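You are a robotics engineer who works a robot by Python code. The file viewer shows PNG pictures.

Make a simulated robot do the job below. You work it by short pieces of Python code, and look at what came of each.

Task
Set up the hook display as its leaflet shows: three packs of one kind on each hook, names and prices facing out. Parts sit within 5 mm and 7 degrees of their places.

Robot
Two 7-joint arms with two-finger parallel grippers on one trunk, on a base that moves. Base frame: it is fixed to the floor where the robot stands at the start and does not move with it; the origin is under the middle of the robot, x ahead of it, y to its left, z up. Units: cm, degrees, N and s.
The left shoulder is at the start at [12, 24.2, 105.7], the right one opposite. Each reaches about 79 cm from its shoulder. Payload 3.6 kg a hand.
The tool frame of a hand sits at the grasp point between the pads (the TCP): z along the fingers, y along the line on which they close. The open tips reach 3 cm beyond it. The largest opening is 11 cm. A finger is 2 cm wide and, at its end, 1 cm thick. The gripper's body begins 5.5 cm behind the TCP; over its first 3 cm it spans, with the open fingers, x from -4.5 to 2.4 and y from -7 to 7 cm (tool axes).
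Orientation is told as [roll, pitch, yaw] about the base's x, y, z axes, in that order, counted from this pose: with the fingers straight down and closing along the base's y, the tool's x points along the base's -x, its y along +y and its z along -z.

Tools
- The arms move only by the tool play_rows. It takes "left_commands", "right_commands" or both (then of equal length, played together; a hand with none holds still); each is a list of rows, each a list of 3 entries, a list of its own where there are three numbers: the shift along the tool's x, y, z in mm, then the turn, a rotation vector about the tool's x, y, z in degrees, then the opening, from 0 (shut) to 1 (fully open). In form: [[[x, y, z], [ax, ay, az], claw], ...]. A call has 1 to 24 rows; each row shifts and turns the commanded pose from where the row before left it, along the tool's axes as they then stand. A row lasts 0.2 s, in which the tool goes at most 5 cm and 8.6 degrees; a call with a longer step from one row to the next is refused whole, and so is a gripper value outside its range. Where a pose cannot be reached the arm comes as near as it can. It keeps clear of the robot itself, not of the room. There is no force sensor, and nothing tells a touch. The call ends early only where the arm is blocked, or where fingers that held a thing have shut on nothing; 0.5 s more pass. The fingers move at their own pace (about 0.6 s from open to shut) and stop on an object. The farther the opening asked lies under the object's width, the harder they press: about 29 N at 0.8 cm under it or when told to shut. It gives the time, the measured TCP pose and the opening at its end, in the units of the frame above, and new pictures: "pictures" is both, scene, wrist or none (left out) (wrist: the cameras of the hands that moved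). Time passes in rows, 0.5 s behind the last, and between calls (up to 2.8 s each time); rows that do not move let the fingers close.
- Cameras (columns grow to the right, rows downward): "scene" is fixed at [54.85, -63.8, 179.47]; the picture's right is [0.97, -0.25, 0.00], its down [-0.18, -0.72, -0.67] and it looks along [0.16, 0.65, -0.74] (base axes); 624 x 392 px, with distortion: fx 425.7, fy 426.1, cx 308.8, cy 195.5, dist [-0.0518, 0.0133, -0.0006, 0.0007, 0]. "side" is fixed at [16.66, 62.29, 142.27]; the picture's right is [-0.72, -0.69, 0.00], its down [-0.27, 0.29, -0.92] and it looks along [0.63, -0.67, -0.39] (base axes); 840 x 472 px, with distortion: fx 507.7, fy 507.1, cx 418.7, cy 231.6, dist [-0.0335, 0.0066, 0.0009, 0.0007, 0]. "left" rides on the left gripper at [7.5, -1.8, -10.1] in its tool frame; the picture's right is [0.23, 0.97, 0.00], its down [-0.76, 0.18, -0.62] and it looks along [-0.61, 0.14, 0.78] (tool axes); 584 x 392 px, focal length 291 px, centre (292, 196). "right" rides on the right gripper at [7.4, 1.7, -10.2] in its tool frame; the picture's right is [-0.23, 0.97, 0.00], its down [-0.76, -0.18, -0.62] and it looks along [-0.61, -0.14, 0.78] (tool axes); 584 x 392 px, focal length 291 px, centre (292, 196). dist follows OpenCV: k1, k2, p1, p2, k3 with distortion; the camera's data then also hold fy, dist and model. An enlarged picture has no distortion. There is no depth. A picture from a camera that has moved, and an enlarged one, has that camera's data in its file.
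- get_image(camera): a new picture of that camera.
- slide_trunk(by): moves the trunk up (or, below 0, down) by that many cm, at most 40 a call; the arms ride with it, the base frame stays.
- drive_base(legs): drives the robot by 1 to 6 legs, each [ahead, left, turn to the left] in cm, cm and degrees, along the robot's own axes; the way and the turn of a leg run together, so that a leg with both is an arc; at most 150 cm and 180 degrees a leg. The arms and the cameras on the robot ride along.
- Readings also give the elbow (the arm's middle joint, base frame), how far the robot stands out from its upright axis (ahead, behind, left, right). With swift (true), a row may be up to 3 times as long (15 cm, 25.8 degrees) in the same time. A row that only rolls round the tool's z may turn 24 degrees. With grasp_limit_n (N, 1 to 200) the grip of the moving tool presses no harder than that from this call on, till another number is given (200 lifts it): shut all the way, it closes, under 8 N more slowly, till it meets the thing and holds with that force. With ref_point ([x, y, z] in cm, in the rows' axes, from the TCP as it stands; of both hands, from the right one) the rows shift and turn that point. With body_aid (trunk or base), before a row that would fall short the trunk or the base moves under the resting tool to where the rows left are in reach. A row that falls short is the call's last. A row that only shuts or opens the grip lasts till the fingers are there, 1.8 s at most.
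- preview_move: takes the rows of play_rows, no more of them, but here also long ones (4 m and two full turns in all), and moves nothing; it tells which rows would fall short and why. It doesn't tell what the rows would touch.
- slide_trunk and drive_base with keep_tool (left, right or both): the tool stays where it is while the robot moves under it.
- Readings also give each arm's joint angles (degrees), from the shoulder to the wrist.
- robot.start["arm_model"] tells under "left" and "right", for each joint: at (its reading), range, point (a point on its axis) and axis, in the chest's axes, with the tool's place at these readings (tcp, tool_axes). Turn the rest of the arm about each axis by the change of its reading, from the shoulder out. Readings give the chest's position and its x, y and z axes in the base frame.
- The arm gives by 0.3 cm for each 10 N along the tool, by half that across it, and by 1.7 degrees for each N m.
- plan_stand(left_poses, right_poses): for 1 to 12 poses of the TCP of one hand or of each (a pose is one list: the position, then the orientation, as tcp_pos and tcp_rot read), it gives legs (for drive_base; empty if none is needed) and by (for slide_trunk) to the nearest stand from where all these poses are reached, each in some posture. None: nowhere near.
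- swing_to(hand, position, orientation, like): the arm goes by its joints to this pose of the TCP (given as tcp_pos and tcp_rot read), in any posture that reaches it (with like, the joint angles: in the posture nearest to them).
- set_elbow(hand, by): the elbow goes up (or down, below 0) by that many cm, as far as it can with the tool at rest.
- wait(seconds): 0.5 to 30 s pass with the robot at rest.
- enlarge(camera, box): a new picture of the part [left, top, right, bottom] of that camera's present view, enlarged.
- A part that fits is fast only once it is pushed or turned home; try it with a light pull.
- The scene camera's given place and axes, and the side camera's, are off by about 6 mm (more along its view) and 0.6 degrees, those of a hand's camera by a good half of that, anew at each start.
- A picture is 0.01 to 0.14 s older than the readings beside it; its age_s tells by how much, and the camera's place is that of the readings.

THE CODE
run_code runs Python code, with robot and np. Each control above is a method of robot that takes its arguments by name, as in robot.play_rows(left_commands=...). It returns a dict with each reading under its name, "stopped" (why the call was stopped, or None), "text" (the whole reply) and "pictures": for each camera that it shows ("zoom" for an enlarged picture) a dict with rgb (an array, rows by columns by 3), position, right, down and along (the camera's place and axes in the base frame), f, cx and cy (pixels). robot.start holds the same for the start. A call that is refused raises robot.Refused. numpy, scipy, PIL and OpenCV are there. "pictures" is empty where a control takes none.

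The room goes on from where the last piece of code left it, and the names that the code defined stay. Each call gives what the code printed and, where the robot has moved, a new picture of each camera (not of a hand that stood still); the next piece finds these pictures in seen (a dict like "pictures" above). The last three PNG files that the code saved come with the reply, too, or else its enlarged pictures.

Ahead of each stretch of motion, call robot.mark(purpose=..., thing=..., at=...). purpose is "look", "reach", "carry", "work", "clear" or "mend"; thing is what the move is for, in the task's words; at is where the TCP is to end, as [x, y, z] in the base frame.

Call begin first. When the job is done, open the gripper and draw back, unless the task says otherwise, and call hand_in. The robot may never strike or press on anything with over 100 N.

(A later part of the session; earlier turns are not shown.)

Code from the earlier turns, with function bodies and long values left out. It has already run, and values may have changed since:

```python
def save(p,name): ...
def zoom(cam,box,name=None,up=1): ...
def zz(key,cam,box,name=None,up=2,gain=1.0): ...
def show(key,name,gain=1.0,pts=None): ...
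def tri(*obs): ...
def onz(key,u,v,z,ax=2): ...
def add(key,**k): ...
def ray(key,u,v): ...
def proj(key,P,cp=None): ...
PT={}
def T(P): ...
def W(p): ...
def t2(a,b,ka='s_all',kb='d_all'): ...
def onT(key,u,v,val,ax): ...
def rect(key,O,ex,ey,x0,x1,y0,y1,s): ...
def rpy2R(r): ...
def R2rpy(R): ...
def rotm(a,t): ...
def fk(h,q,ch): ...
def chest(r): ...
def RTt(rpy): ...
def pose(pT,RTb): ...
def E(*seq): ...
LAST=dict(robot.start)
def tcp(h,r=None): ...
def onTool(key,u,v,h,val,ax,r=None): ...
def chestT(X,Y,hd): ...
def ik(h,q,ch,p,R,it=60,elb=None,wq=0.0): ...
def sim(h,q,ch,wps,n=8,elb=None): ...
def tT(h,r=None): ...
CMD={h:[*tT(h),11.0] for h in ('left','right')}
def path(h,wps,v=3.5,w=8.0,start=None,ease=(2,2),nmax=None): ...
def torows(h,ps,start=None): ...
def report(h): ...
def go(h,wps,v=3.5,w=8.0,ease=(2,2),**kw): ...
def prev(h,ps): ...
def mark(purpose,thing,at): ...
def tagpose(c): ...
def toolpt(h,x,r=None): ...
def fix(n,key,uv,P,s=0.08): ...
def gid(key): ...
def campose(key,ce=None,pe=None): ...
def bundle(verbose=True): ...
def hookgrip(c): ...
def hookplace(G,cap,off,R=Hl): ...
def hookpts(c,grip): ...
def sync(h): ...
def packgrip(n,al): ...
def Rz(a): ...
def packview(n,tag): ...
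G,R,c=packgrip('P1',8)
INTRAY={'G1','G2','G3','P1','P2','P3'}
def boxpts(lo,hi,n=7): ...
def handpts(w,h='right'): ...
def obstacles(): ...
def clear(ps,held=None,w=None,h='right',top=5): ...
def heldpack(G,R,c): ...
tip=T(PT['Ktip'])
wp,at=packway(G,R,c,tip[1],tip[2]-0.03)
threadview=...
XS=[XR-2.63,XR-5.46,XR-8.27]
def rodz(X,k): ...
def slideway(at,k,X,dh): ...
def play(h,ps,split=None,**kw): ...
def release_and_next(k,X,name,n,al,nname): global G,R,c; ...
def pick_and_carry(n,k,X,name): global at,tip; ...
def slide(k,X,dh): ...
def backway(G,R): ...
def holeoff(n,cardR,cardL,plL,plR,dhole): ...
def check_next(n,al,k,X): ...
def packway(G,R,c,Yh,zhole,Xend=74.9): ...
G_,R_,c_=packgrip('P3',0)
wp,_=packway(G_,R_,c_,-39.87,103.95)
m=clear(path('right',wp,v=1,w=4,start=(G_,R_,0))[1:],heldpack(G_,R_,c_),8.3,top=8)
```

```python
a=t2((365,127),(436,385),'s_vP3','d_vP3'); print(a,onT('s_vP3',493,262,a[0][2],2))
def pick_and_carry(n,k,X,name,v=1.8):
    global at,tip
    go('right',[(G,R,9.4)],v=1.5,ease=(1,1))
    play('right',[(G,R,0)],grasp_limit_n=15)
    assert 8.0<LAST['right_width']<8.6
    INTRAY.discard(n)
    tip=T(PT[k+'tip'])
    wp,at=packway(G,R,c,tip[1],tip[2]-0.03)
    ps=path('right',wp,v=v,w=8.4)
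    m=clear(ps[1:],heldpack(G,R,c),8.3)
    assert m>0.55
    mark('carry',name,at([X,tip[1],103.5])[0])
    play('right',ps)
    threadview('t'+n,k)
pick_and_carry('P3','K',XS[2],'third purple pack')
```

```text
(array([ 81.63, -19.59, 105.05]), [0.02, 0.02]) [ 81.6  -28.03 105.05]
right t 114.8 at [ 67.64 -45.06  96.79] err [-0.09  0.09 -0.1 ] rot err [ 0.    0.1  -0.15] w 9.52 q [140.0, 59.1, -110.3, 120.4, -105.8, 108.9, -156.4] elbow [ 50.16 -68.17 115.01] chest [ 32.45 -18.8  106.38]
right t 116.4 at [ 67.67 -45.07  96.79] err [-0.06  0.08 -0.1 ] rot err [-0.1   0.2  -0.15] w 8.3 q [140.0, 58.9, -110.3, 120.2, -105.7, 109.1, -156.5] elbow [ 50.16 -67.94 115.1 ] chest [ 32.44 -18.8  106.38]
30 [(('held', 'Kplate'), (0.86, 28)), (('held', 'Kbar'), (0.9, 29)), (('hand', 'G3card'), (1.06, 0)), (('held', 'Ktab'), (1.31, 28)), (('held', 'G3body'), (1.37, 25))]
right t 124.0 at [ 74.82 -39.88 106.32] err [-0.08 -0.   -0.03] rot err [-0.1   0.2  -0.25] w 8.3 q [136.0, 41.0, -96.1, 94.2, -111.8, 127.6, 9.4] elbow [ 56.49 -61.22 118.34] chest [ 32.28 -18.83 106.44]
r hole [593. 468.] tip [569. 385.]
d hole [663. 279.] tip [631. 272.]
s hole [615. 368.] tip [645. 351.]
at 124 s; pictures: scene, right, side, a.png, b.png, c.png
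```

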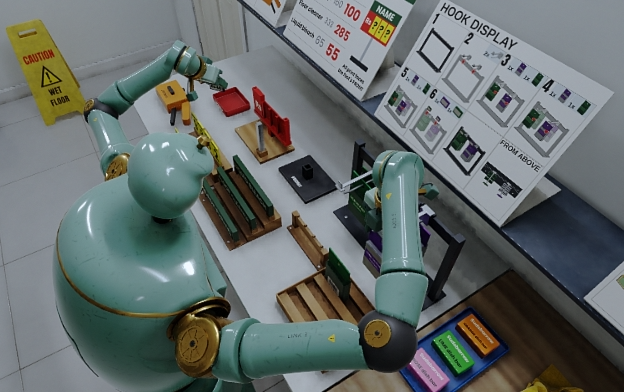

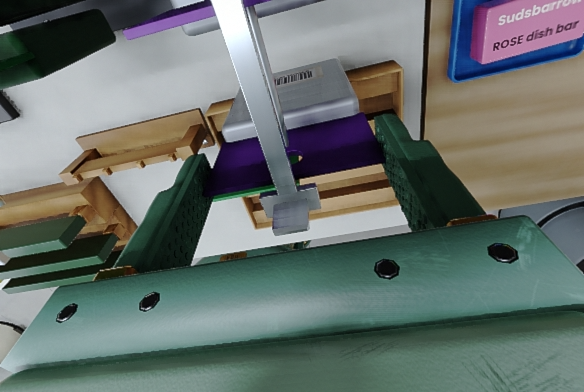

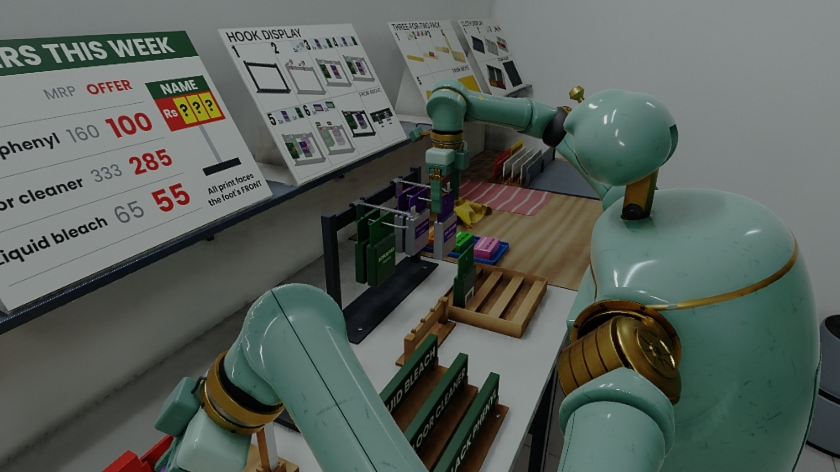

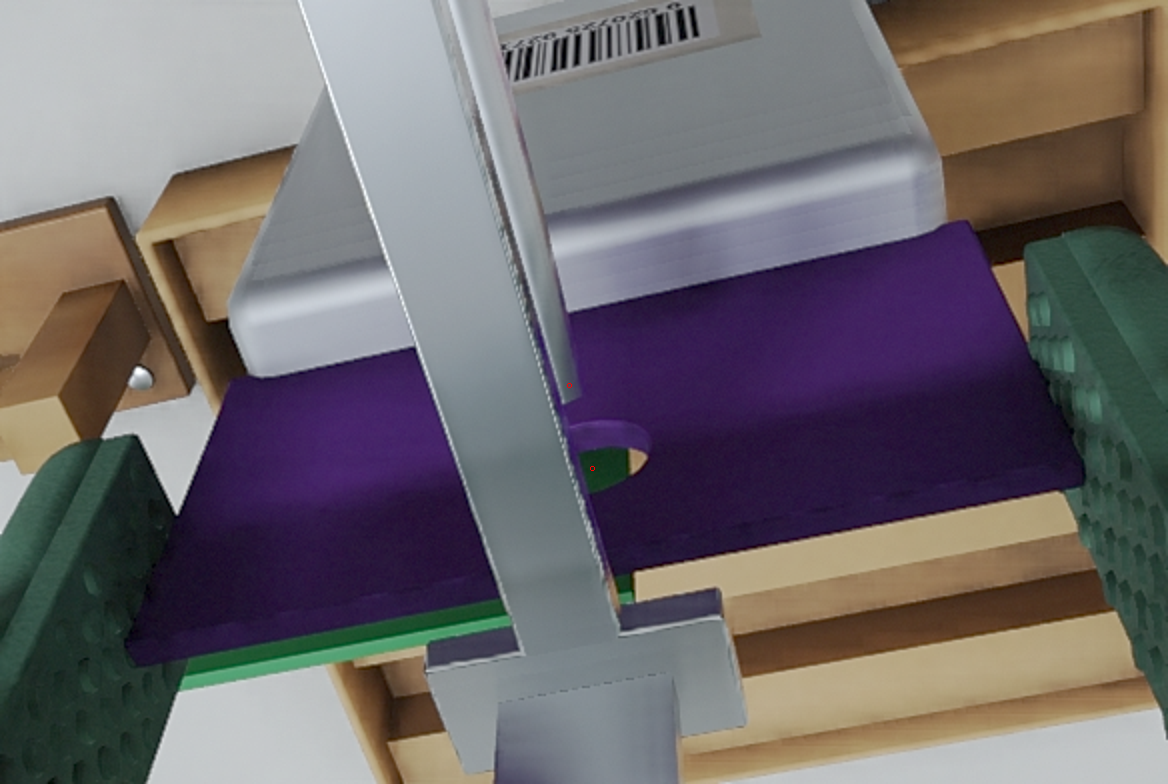

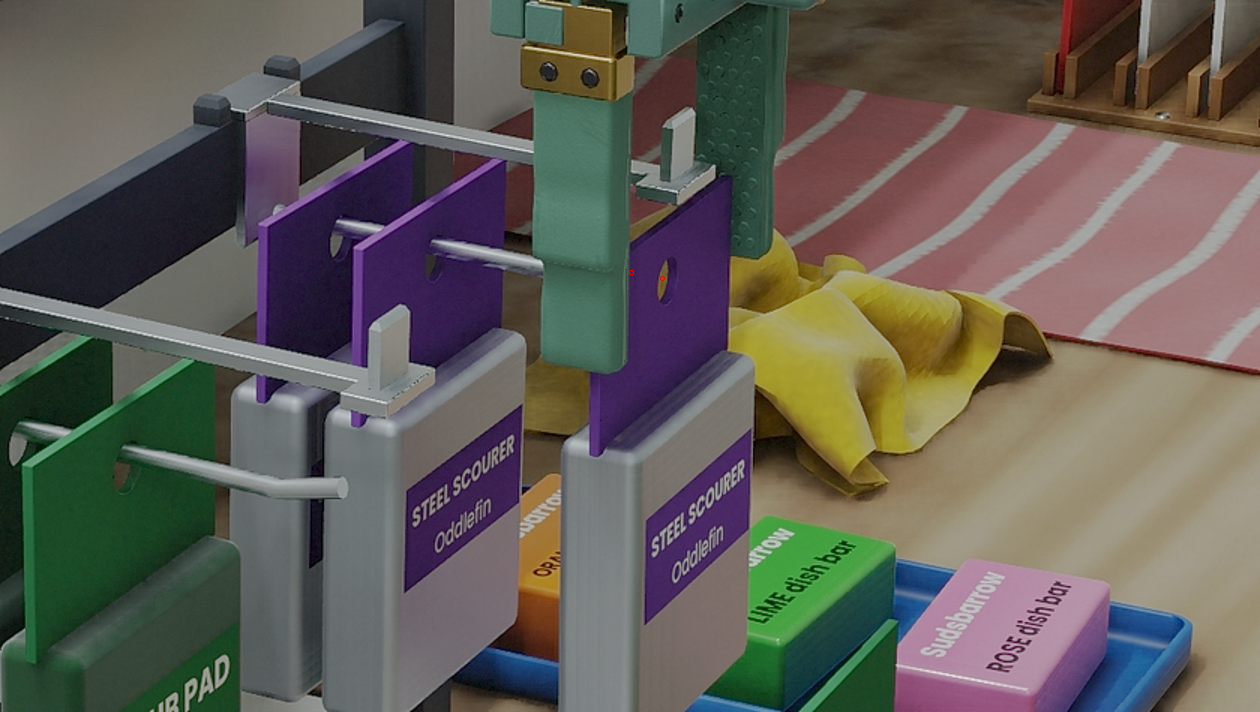

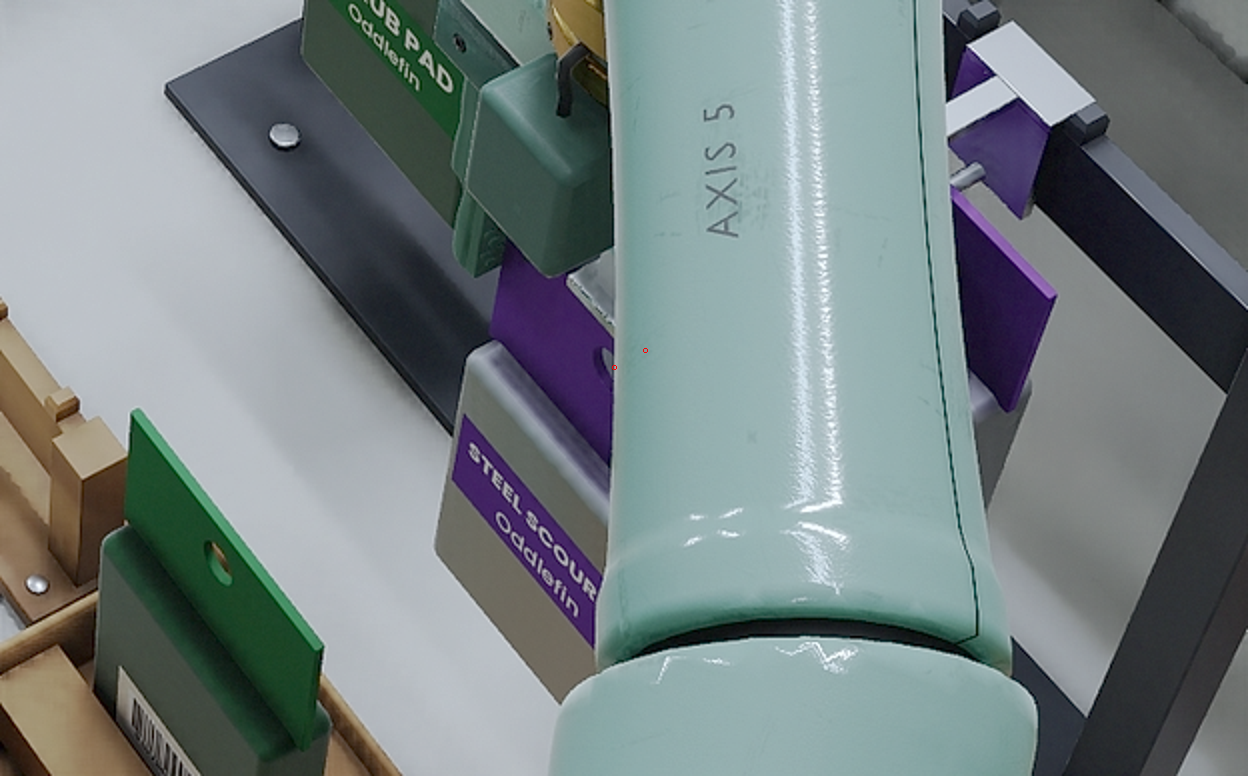

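```python
dh=holeoff('P3',(1080,475),(131,656),(425,671),(722,614),(668,281))
slide('K',XS[2],dh)
```

```text
[ 74.95 -39.82 105.65] [ 75.14 -39.77 106.88] [ 0.02 -0.05 -0.06]
right t 125.6 at [ 78.81 -39.83 105.9 ] err [-0.05 -0.01  0.06] rot err [-0.1   0.2  -0.25] w 8.3 q [134.7, 36.2, -98.4, 83.8, -112.7, 126.4, 3.8] elbow [ 58.23 -58.89 118.31] chest [ 32.28 -18.83 106.44]
at 126 s; pictures: scene, right, side, a.png, b.png
```

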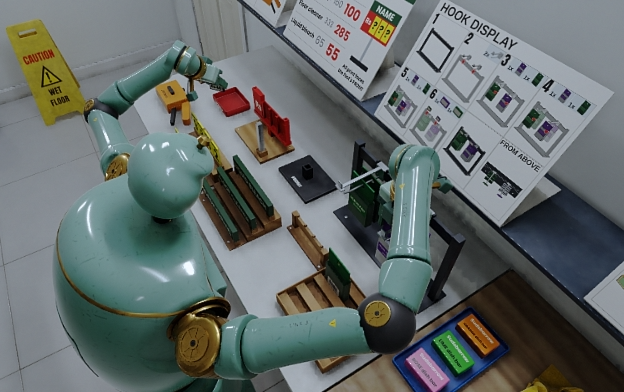

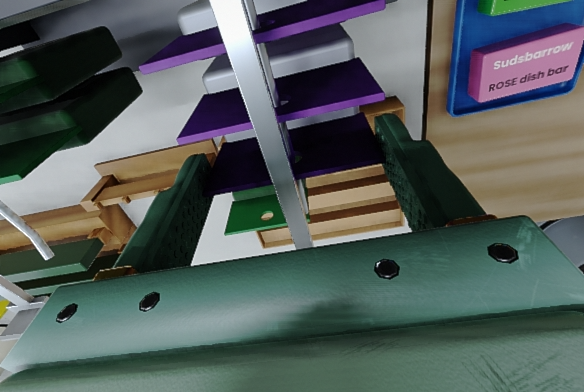

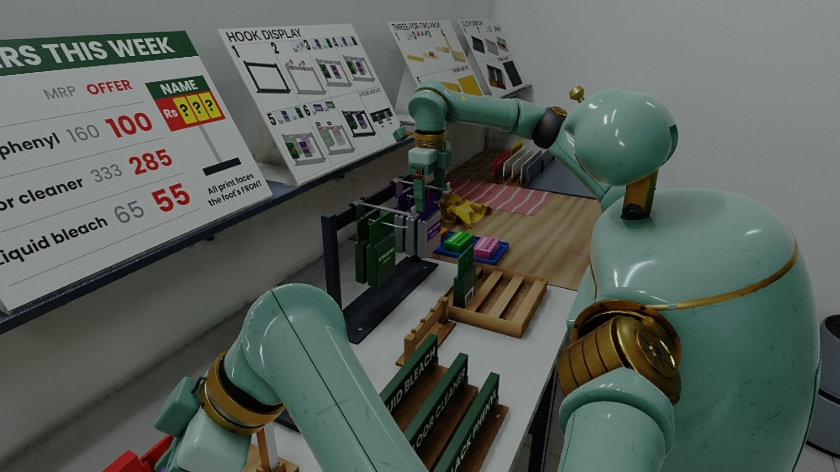

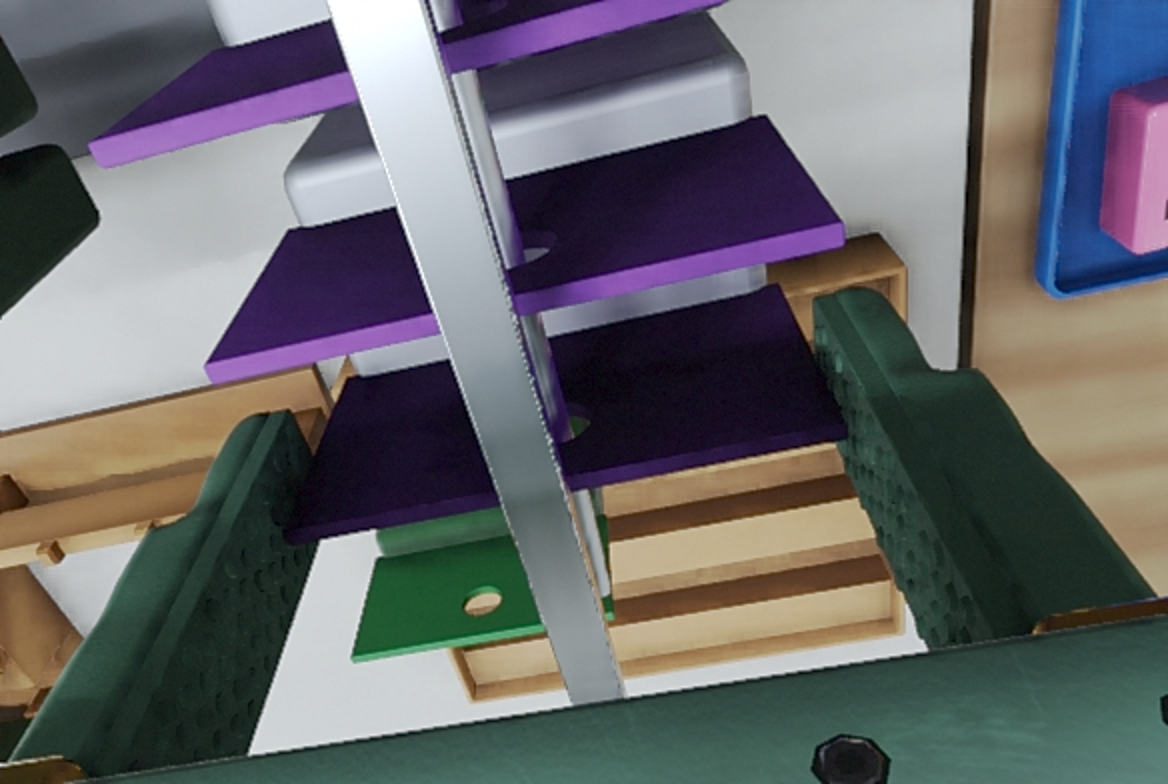

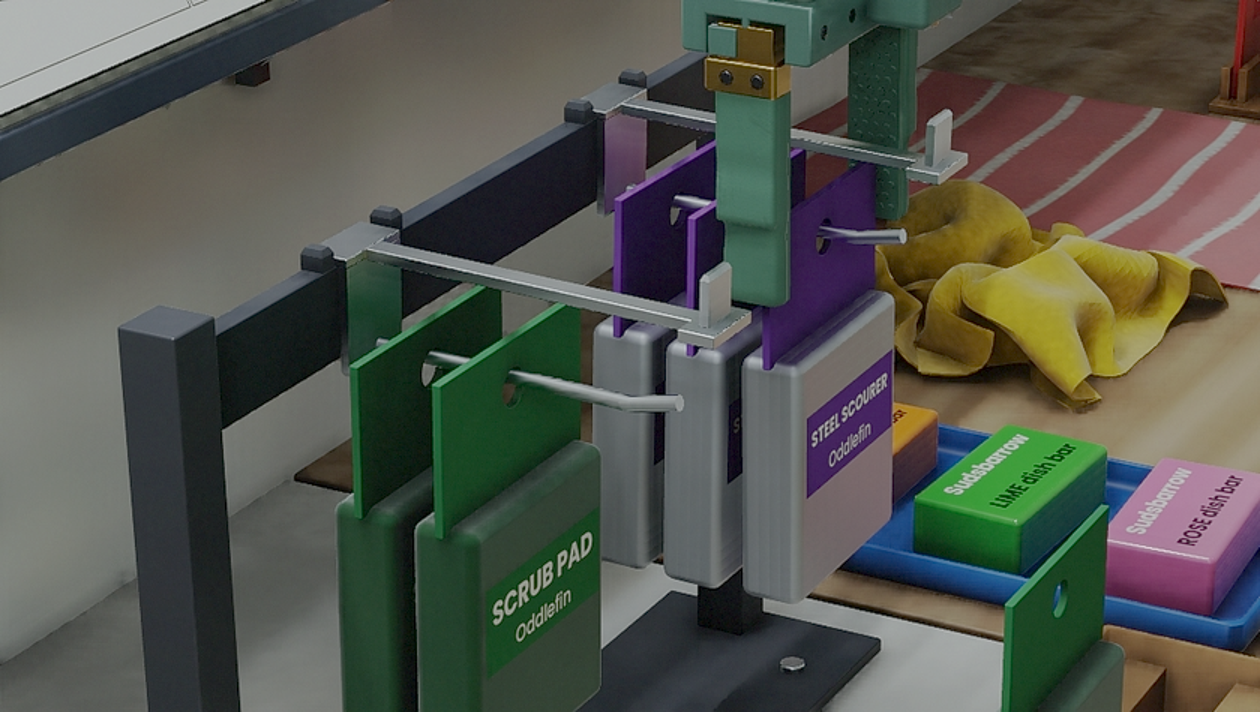

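```python
def backway(G,R):
    p0,R0_=CMD['right'][:2]; Y=p0[1]
    A=np.array([70.5,Y,107.5]); B=G+[0,0,5.0]; M=np.array([66.6,-36.5,105.0])
    return path('right',[(A,R0_,9.5),(M,Rz(-90)@R,9.5),(B,R,9.4),(G+[0,0,3.0],R,9.4)],v=3.0,w=8.4,start=(p0,R0_,9.5),ease=(1,1)),A
G_,R_,c_=packgrip('G3',0); INTRAY.discard('G3')
wp,_=packway(G_,R_,c_,-23.77,104.0); m=clear(path('right',wp,v=1,w=4,start=(G_,R_,0))[1:],heldpack(G_,R_,c_),8.3,top=8); INTRAY.add('G3')
if m>0.6 and check_next('G3',0,'H',XS[2]):
    release_and_next('K',XS[2],'third purple pack','G3',0,'third green pack')
```

```text
54 [(('held', 'Hplate'), (0.85, 51)), (('held', 'Hbar'), (0.85, 53)), (('held', 'tray'), (1.08, 0)), (('held', 'Htab'), (1.3, 52)), (('held', 'table'), (1.38, 0)), (('held', 'rack'), (2.38, 11)), (('hand', 'Kplate'), (2.75, 0)), (('hand', 'Hplate'), (2.94, 50))]
every row is in reach
23 [(('hand', 'Kplate'), (0.86, 7)), (('hand', 'G3card'), (0.96, 22)), (('hand', 'Ktab'), (1.26, 7)), (('hand', 'Kbar'), (1.88, 7)), (('hand', 'Kpk2'), (5.35, 12))]
1 [(('hand', 'G3card'), (0.53, 0)), (('hand', 'G3body'), (2.6, 0)), (('hand', 'Kplate'), (2.68, 0)), (('hand', 'Ktab'), (3.17, 0)), (('hand', 'Kbar'), (3.83, 0))]
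right t 126.4 at [ 78.83 -39.86 105.86] err [-0.04 -0.03  0.02] rot err [-0.1   0.2  -0.25] w 9.5 q [134.7, 36.2, -98.4, 83.8, -112.7, 126.4, 3.8] elbow [ 58.03 -59.25 118.24] chest [ 32.28 -18.83 106.44]
right t 132.4 at [ 67.63 -34.72  99.79] err [-0.1   0.03 -0.1 ] rot err [-0.2   0.   -0.05] w 9.5 q [135.0, 41.7, -99.1, 116.1, -101.7, 109.8, -142.4] elbow [ 56.66 -61.71 117.63] chest [ 32.28 -18.84 106.44]
G3L [799. 337.]
G3R [326. 433.]
G3h [551. 339.]
at 132 s; pictures: scene, right, side, a.png, b.png, c.png
```

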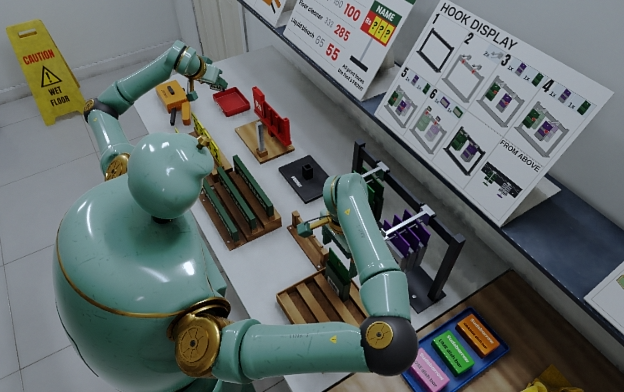

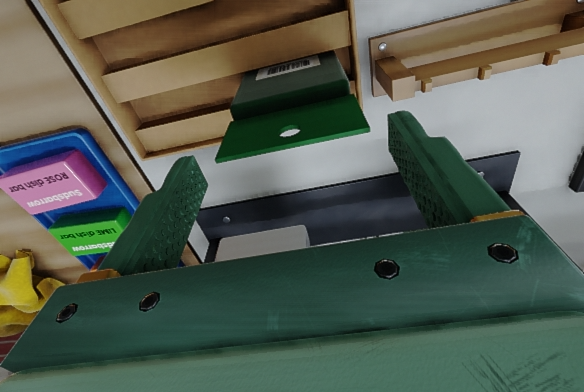

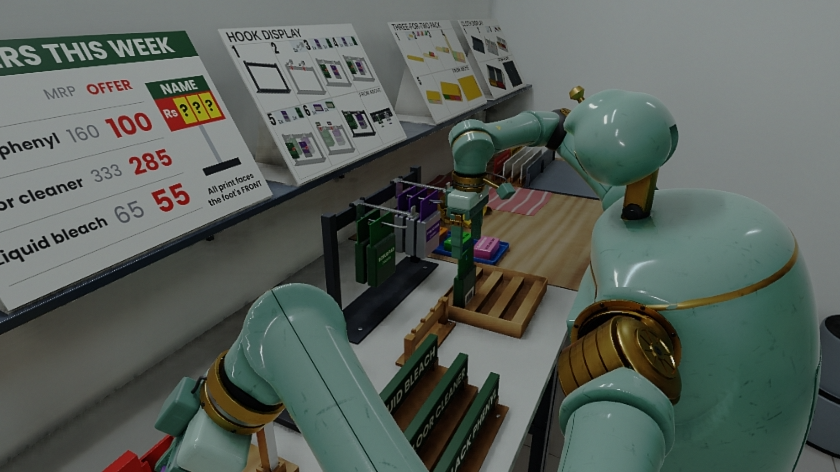

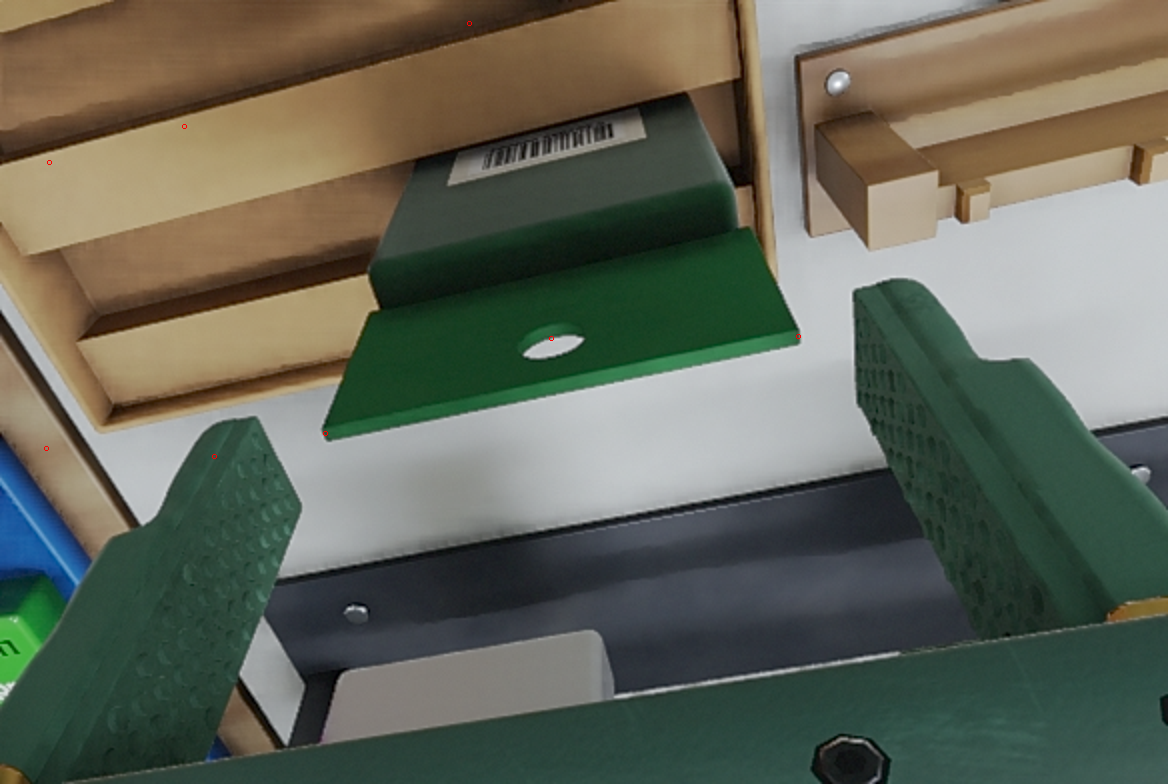

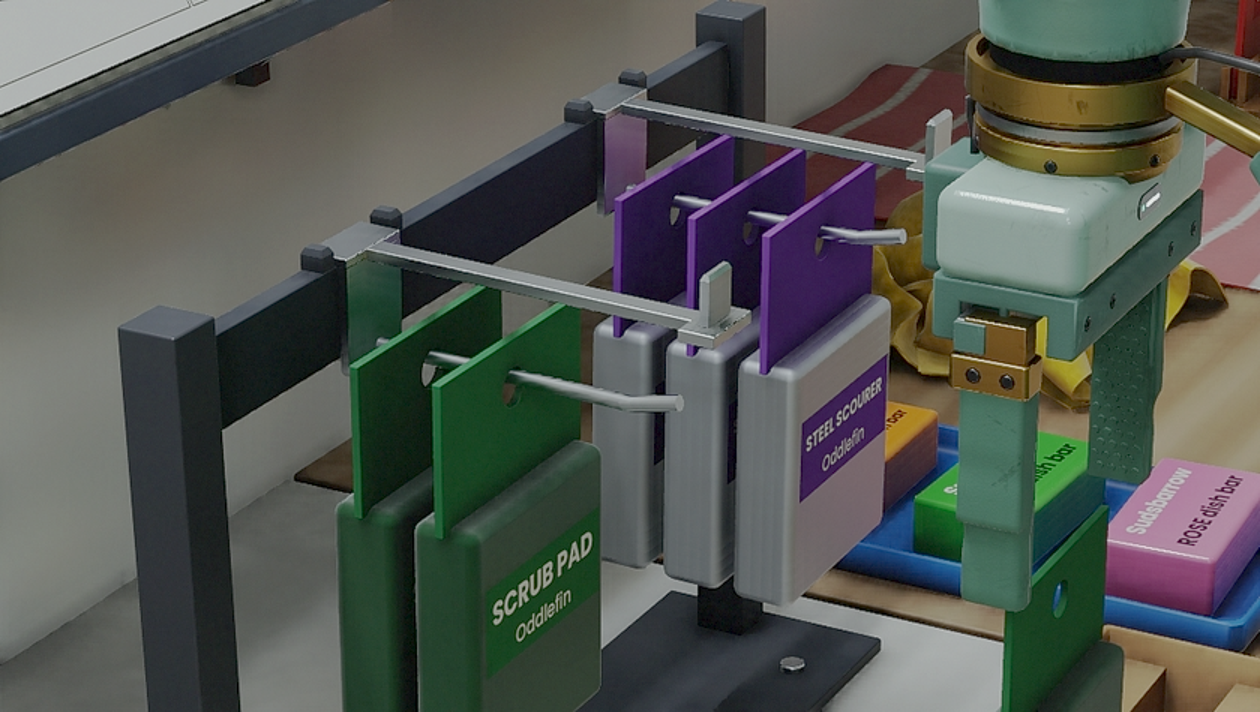

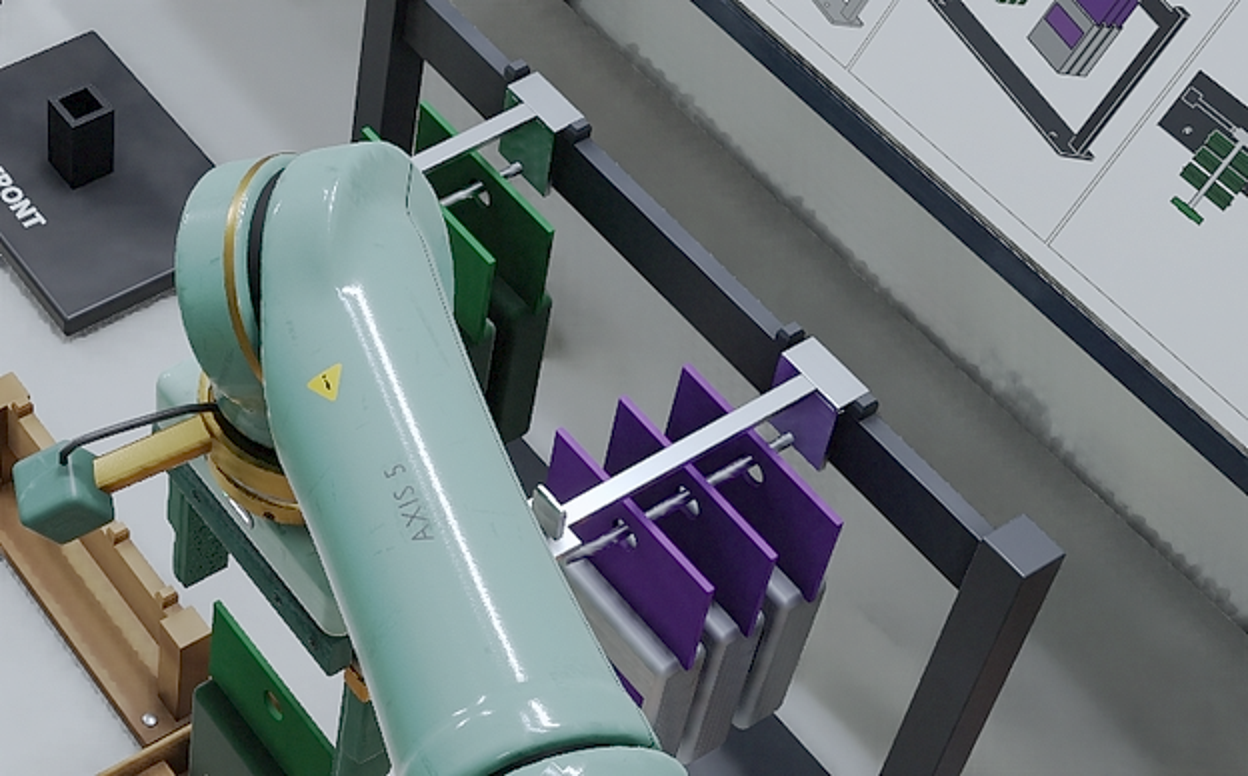

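```python
print(t2((559,429),(766,235),'s_vG3','d_vG3'),t2((711,591),(871,164),'s_vG3','d_vG3'))
pick_and_carry('G3','H',XS[2],'third green pack')
```

```text
(array([ 78.82, -35.64, 104.9 ]), [0.02, 0.02]) (array([ 78.88, -43.94, 104.82]), [0.01, 0.01])
right t 133.4 at [ 67.7  -34.69  96.85] err [-0.03  0.06 -0.04] rot err [-0.2   0.   -0.15] w 9.5 q [131.4, 42.3, -100.2, 118.2, -104.1, 106.2, -139.4] elbow [ 57.41 -61.8  115.97] chest [ 32.28 -18.83 106.44]
right t 134.6 at [ 67.74 -34.72  96.78] err [ 0.    0.03 -0.11] rot err [-0.2   0.1  -0.15] w 8.34 q [131.4, 42.2, -100.2, 118.2, -104.0, 106.3, -139.3] elbow [ 57.25 -61.34 116.05] chest [ 32.28 -18.83 106.44]
27 [(('held', 'Hplate'), (0.84, 26)), (('held', 'Hbar'), (0.84, 26)), (('held', 'Htab'), (1.29, 26)), (('held', 'tray'), (1.88, 0)), (('held', 'table'), (2.18, 0))]
right t 141.1 at [ 74.92 -23.77 106.32] err [ 0.02  0.01 -0.09] rot err [-0.   -0.2  -0.25] w 8.34 q [133.2, 16.7, -91.7, 82.8, -107.6, 122.6, 25.7] elbow [ 61.89 -49.   119.5 ] chest [ 32.3  -18.82 106.41]
r hole [605. 465.] tip [583. 384.]
d hole [653. 286.] tip [619. 277.]
s hole [599. 353.] tip [627. 339.]
at 141 s; pictures: scene, right, side, a.png, b.png, c.png
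```

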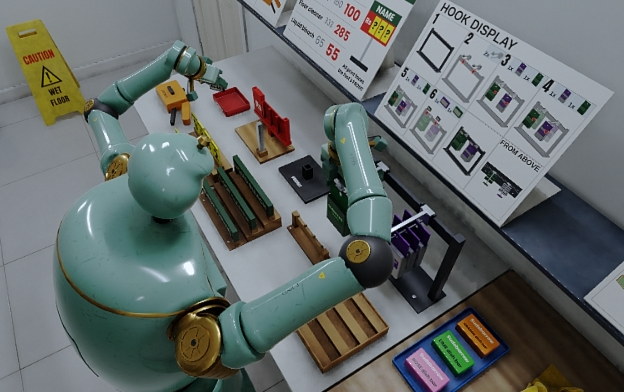

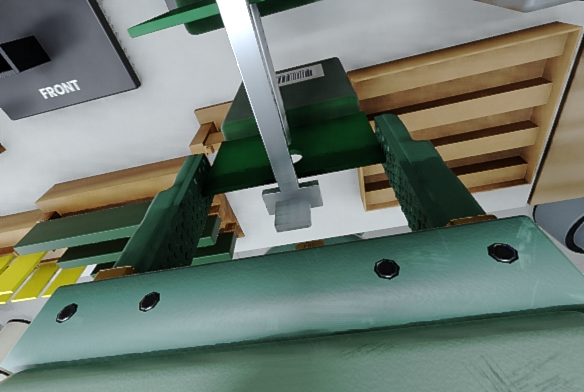

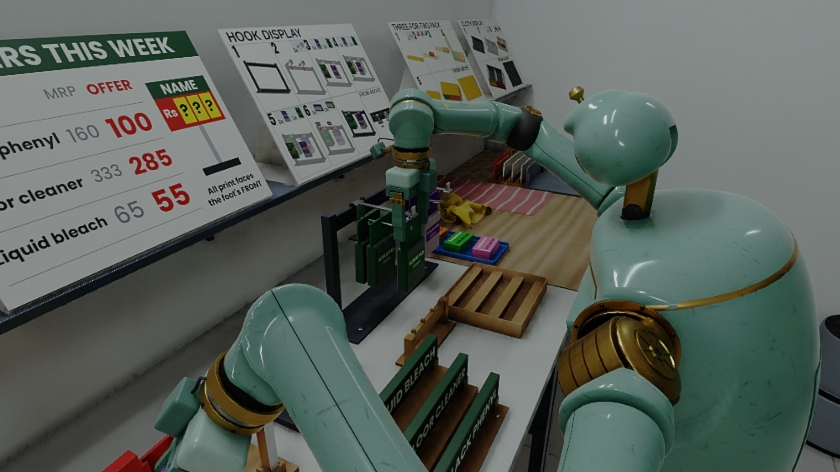

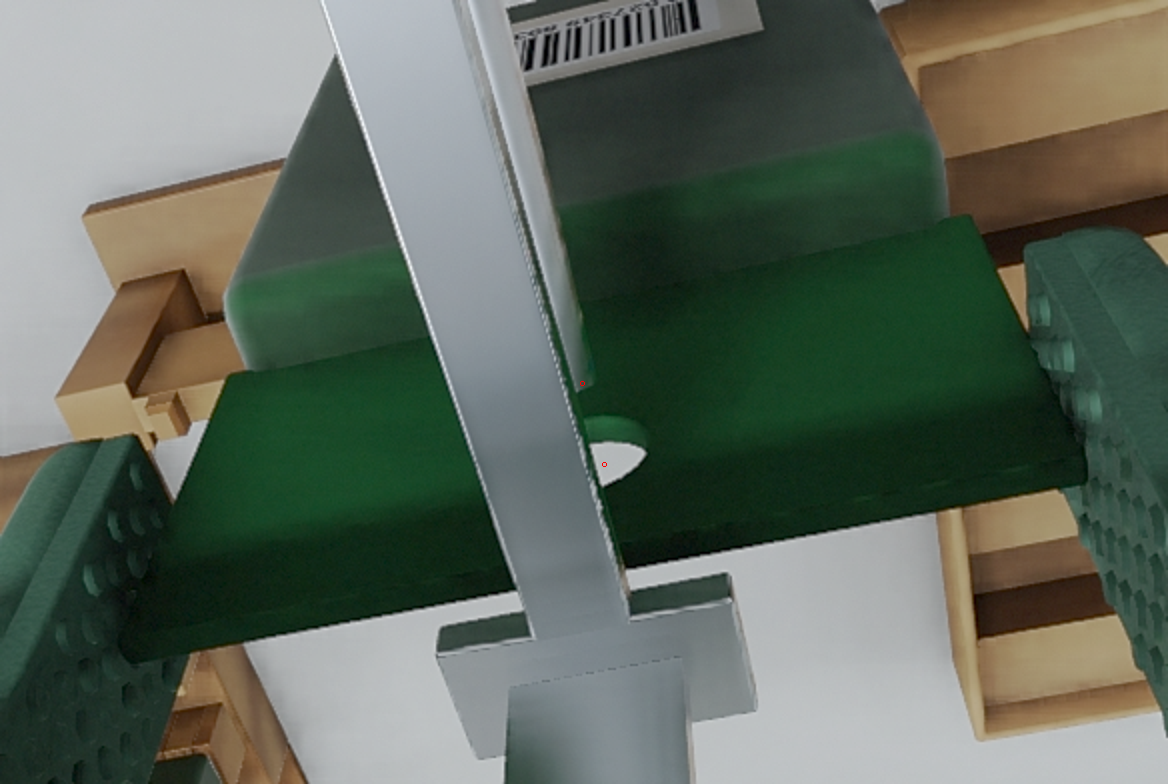

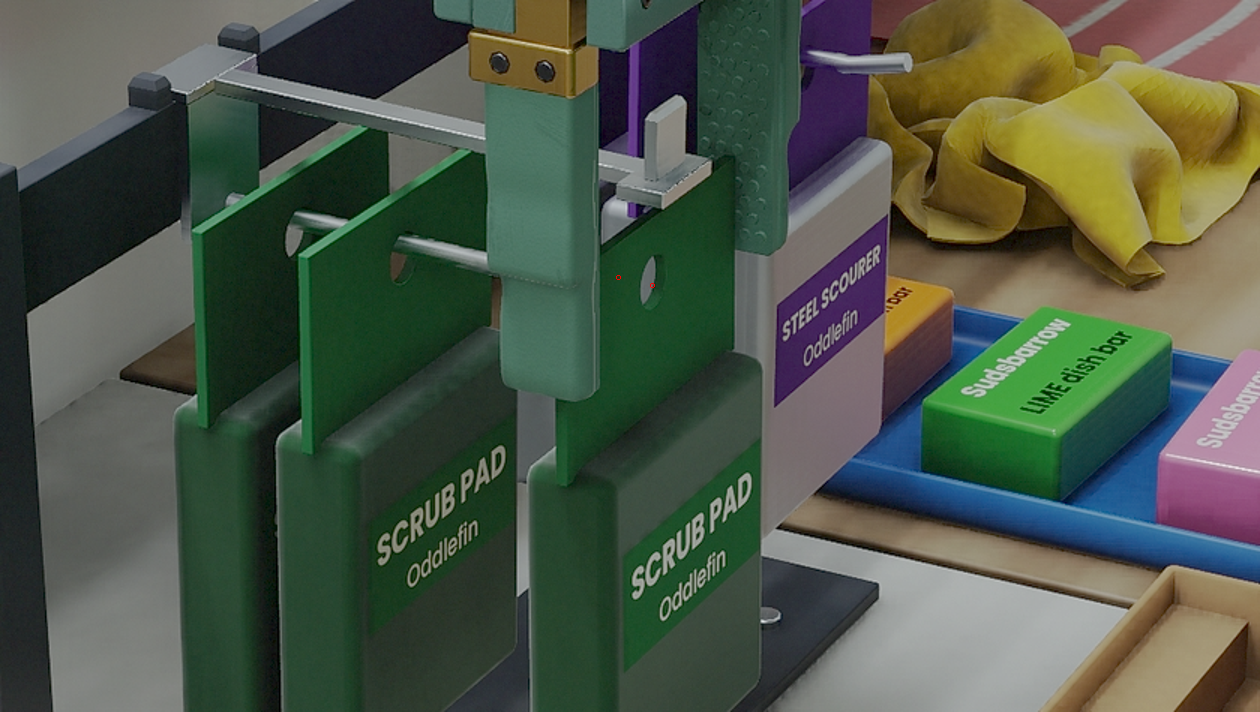

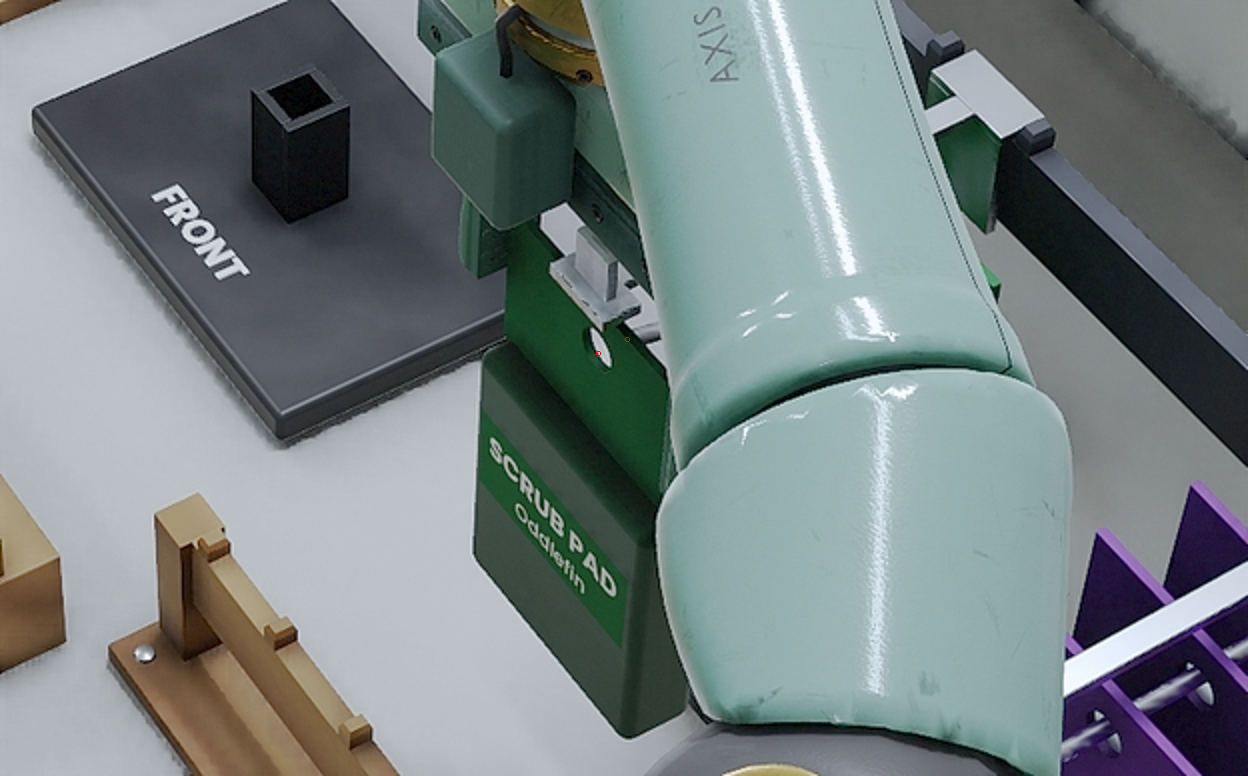

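```python
hf,e=t2((597,348),(653,282),'s_tG3','d_tG3'); dh1=hf+[0.15,0,0]-[74.9,tip[1],tip[2]-0.03]; print(dh1,e)
dh2=holeoff('G3',(1084,470),(127,651),(437,657),(733,599),(653,282))
slide('H',XS[2]-0.03,(dh1+dh2)/2)
print(LAST['robot x, y, heading'],T(list(LAST['robot x, y, heading'][:2])+[0]))
gc,gyaw,_=tagpose('g'); print(gc,gyaw)
def Rgreen(beta,yaw): return E(('y',-beta),('z',-90+yaw))
for hd in (-20,-25):
  ch=chestT(22.3,-19.1,hd); q0=LAST['left_joint angles']; p,Rr,pts,_=fk('left',q0,ch); print('hd',hd,'park',p,'sh',pts[1])
  Rk=E(('y',-41.5))
  q=sim('left',q0,ch,[((71,-10,114),Rk),((73.3,-39.8,113.5),Rk),((73.3,-39.8,110.5),Rk),((70,-39.8,114),Rk)],n=4)
  for beta in (35,45):
    Rg=Rgreen(beta,gyaw); Gg=gc-[0,0,0.8]-1.9*Rg[:,2]; print('beta',beta)
    sim('left',q,ch,[((72,-10,110),Rgreen(beta,40)),((84,-7,99),Rgreen(beta,0)),(Gg+[1.5,4,6],Rg),(Gg,Rg),((84,-7,99),Rgreen(beta,0)),((74.6,-22.5,113.5),Rgreen(beta,0)),((74.6,-22.5,110.5),Rgreen(beta,0))],n=4)
```

```text
[0.12 0.07 0.14] [0.02, 0.02]
[ 74.94 -23.59 105.65] [ 75.18 -23.65 106.88] [0.11 0.06 0.12]
right t 142.9 at [ 78.75 -23.9  105.65] err [ 0.01 -0.05 -0.06] rot err [-0.   -0.2  -0.15] w 8.34 q [132.2, 13.4, -94.9, 72.8, -108.3, 121.8, 18.6] elbow [ 62.43 -46.96 119.13] chest [ 32.3  -18.83 106.4 ]
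[26.84, -11.88, 17.2] [ 22.28 -19.11   0.  ]
[ 95.37 -14.4   84.89] -20.128296879992
hd -20 park [ 84.17  16.76 103.92] sh [ 41.84  -0.5  105.74]
[ 71 -10 114] [ 150.   56.  -83.  133. -138.  139. -141.] err 0.00 elbow [ 63.  17. 120.]
[ 73.3 -39.8 113.5] [ 140.    1.  -88.   83. -146.  131. -131.] err 0.00 elbow [ 65. -12. 123.]
[ 73.3 -39.8 110.5] [ 136.    2.  -88.   87. -148.  131. -127.] err 0.00 elbow [ 67. -12. 121.]
[ 70.  -39.8 114. ] [ 142.   -0.  -87.   86. -145.  135. -129.] err 0.00 elbow [ 64. -12. 124.]
beta 35
[ 72 -10 110] [ 170.   72. -115.  133.  -97.   88. -172.] err 1.44 elbow [ 58.  24. 116.]
[84 -7 99] [ 160.   61. -147.  130. -111.   38. -172.] err 16.34 elbow [ 62.  20. 118.]
[97.25 -9.38 91.64] [ 134.   51. -147.  104. -126.    5. -172.] err 22.78 elbow [ 68.  14. 113.]
[ 95.75 -13.38  85.64] [ 129.   46. -147.  101. -124.    2. -172.] err 19.41 elbow [ 70.  12. 112.]
[84 -7 99] [ 160.   61. -147.  130. -111.   38. -172.] err 16.34 elbow [ 62.  20. 118.]
[ 74.6 -22.5 113.5] [ 154.   50. -105.  127.  -90.   61. -172.] err 11.62 elbow [ 64.  15. 122.]
[ 74.6 -22.5 110.5] [ 156.   50. -113.  129.  -90.   55. -172.] err 10.68 elbow [ 64.  15. 122.]
beta 45
[ 72 -10 110] [ 166.   80. -109.  137. -100.   83. -172.] err 0.21 elbow [ 57.  26. 112.]
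[84 -7 99] [ 158.   66. -147.  129. -111.   29. -172.] err 15.93 elbow [ 61.  22. 115.]
[97.34 -9.14 91.43] [ 113.   30. -142.   20. -139. -118.  -69.] err 17.24 elbow [ 73.   3. 107.]
[ 95.84 -13.14  85.43] [ 112.   32. -137.   35. -154.  -97.  -78.] err 0.01 elbow [ 73.   4. 106.]
[84 -7 99] [ 148.   55. -147.   76. -164.  -86.  -59.] err 7.51 elbow [ 65.  17. 117.]
[ 74.6 -22.5 113.5] [ 170.   35. -146.   96. -164.  -64.  -41.] err 5.17 elbow [ 61.  11. 128.]
[ 74.6 -22.5 110.5] [ 170.   36. -147.  100. -164.  -59.  -45.] err 5.14 elbow [ 61.  11. 128.]
hd -25 park [ 87.06  11.23 103.92] sh [ 43.39  -2.28 105.74]
[ 71 -10 114] [ 154.   62.  -84.  136. -141.  147. -146.] err 0.00 elbow [ 65.  17. 119.]
[ 73.3 -39.8 113.5] [ 139.    8.  -88.   89. -150.  137. -132.] err 0.00 elbow [ 68. -12. 123.]
[ 73.3 -39.8 110.5] [ 137.    9.  -90.   93. -149.  134. -126.] err 0.00 elbow [ 68. -12. 122.]
[ 70.  -39.8 114. ] [ 143.    6.  -88.   92. -146.  138. -128.] err 0.00 elbow [ 66. -13. 124.]
beta 35
[ 72 -10 110] [ 170.   79. -110.  136. -102.   98. -172.] err 2.31 elbow [ 60.  23. 113.]
[84 -7 99] [ 163.   68. -147.  133. -115.   47. -172.] err 17.52 elbow [ 64.  20. 115.]
[97.25 -9.38 91.64] [ 134.   59. -147.  105. -130.    8. -172.] err 23.44 elbow [ 69.  14. 112.]
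[ 95.75 -13.38  85.64] [ 128.   54. -147.  103. -128.    4. -172.] err 19.75 elbow [ 71.  12. 111.]
[84 -7 99] [ 163.   68. -147.  133. -115.   47. -172.] err 17.52 elbow [ 64.  20. 115.]
[ 74.6 -22.5 113.5] [ 158.   56. -108.  130.  -90.   64. -172.] err 11.51 elbow [ 65.  14. 121.]
[ 74.6 -22.5 110.5] [ 162.   56. -117.  132.  -90.   58. -172.] err 10.59 elbow [ 65.  15. 121.]
beta 45
[ 72 -10 110] [ 170.   87. -108.  140. -105.   92. -172.] err 1.25 elbow [ 59.  25. 110.]
[84 -7 99] [ 161.   74. -147.  132. -115.   38. -172.] err 17.23 elbow [ 63.  21. 112.]
[97.34 -9.14 91.43] [ 122.   42. -146.   36. -148. -107.  -75.] err 17.78 elbow [ 74.   5. 110.]
[ 95.84 -13.14  85.43] [ 117.   42. -140.   46. -159.  -91.  -81.] err 0.00 elbow [ 74.   5. 108.]
[84 -7 99] [ 150.   62. -147.   72. -164.  -95.  -54.] err 9.49 elbow [ 67.  16. 115.]
[ 74.6 -22.5 113.5] [ 170.   40. -147.   92. -164.  -72.  -37.] err 7.92 elbow [ 63.   9. 127.]
[ 74.6 -22.5 110.5] [ 170.   41. -147.   96. -164.  -70.  -38.] err 8.31 elbow [ 63.  10. 127.]
at 143 s; pictures: scene, right, side, a.png, b.png
```

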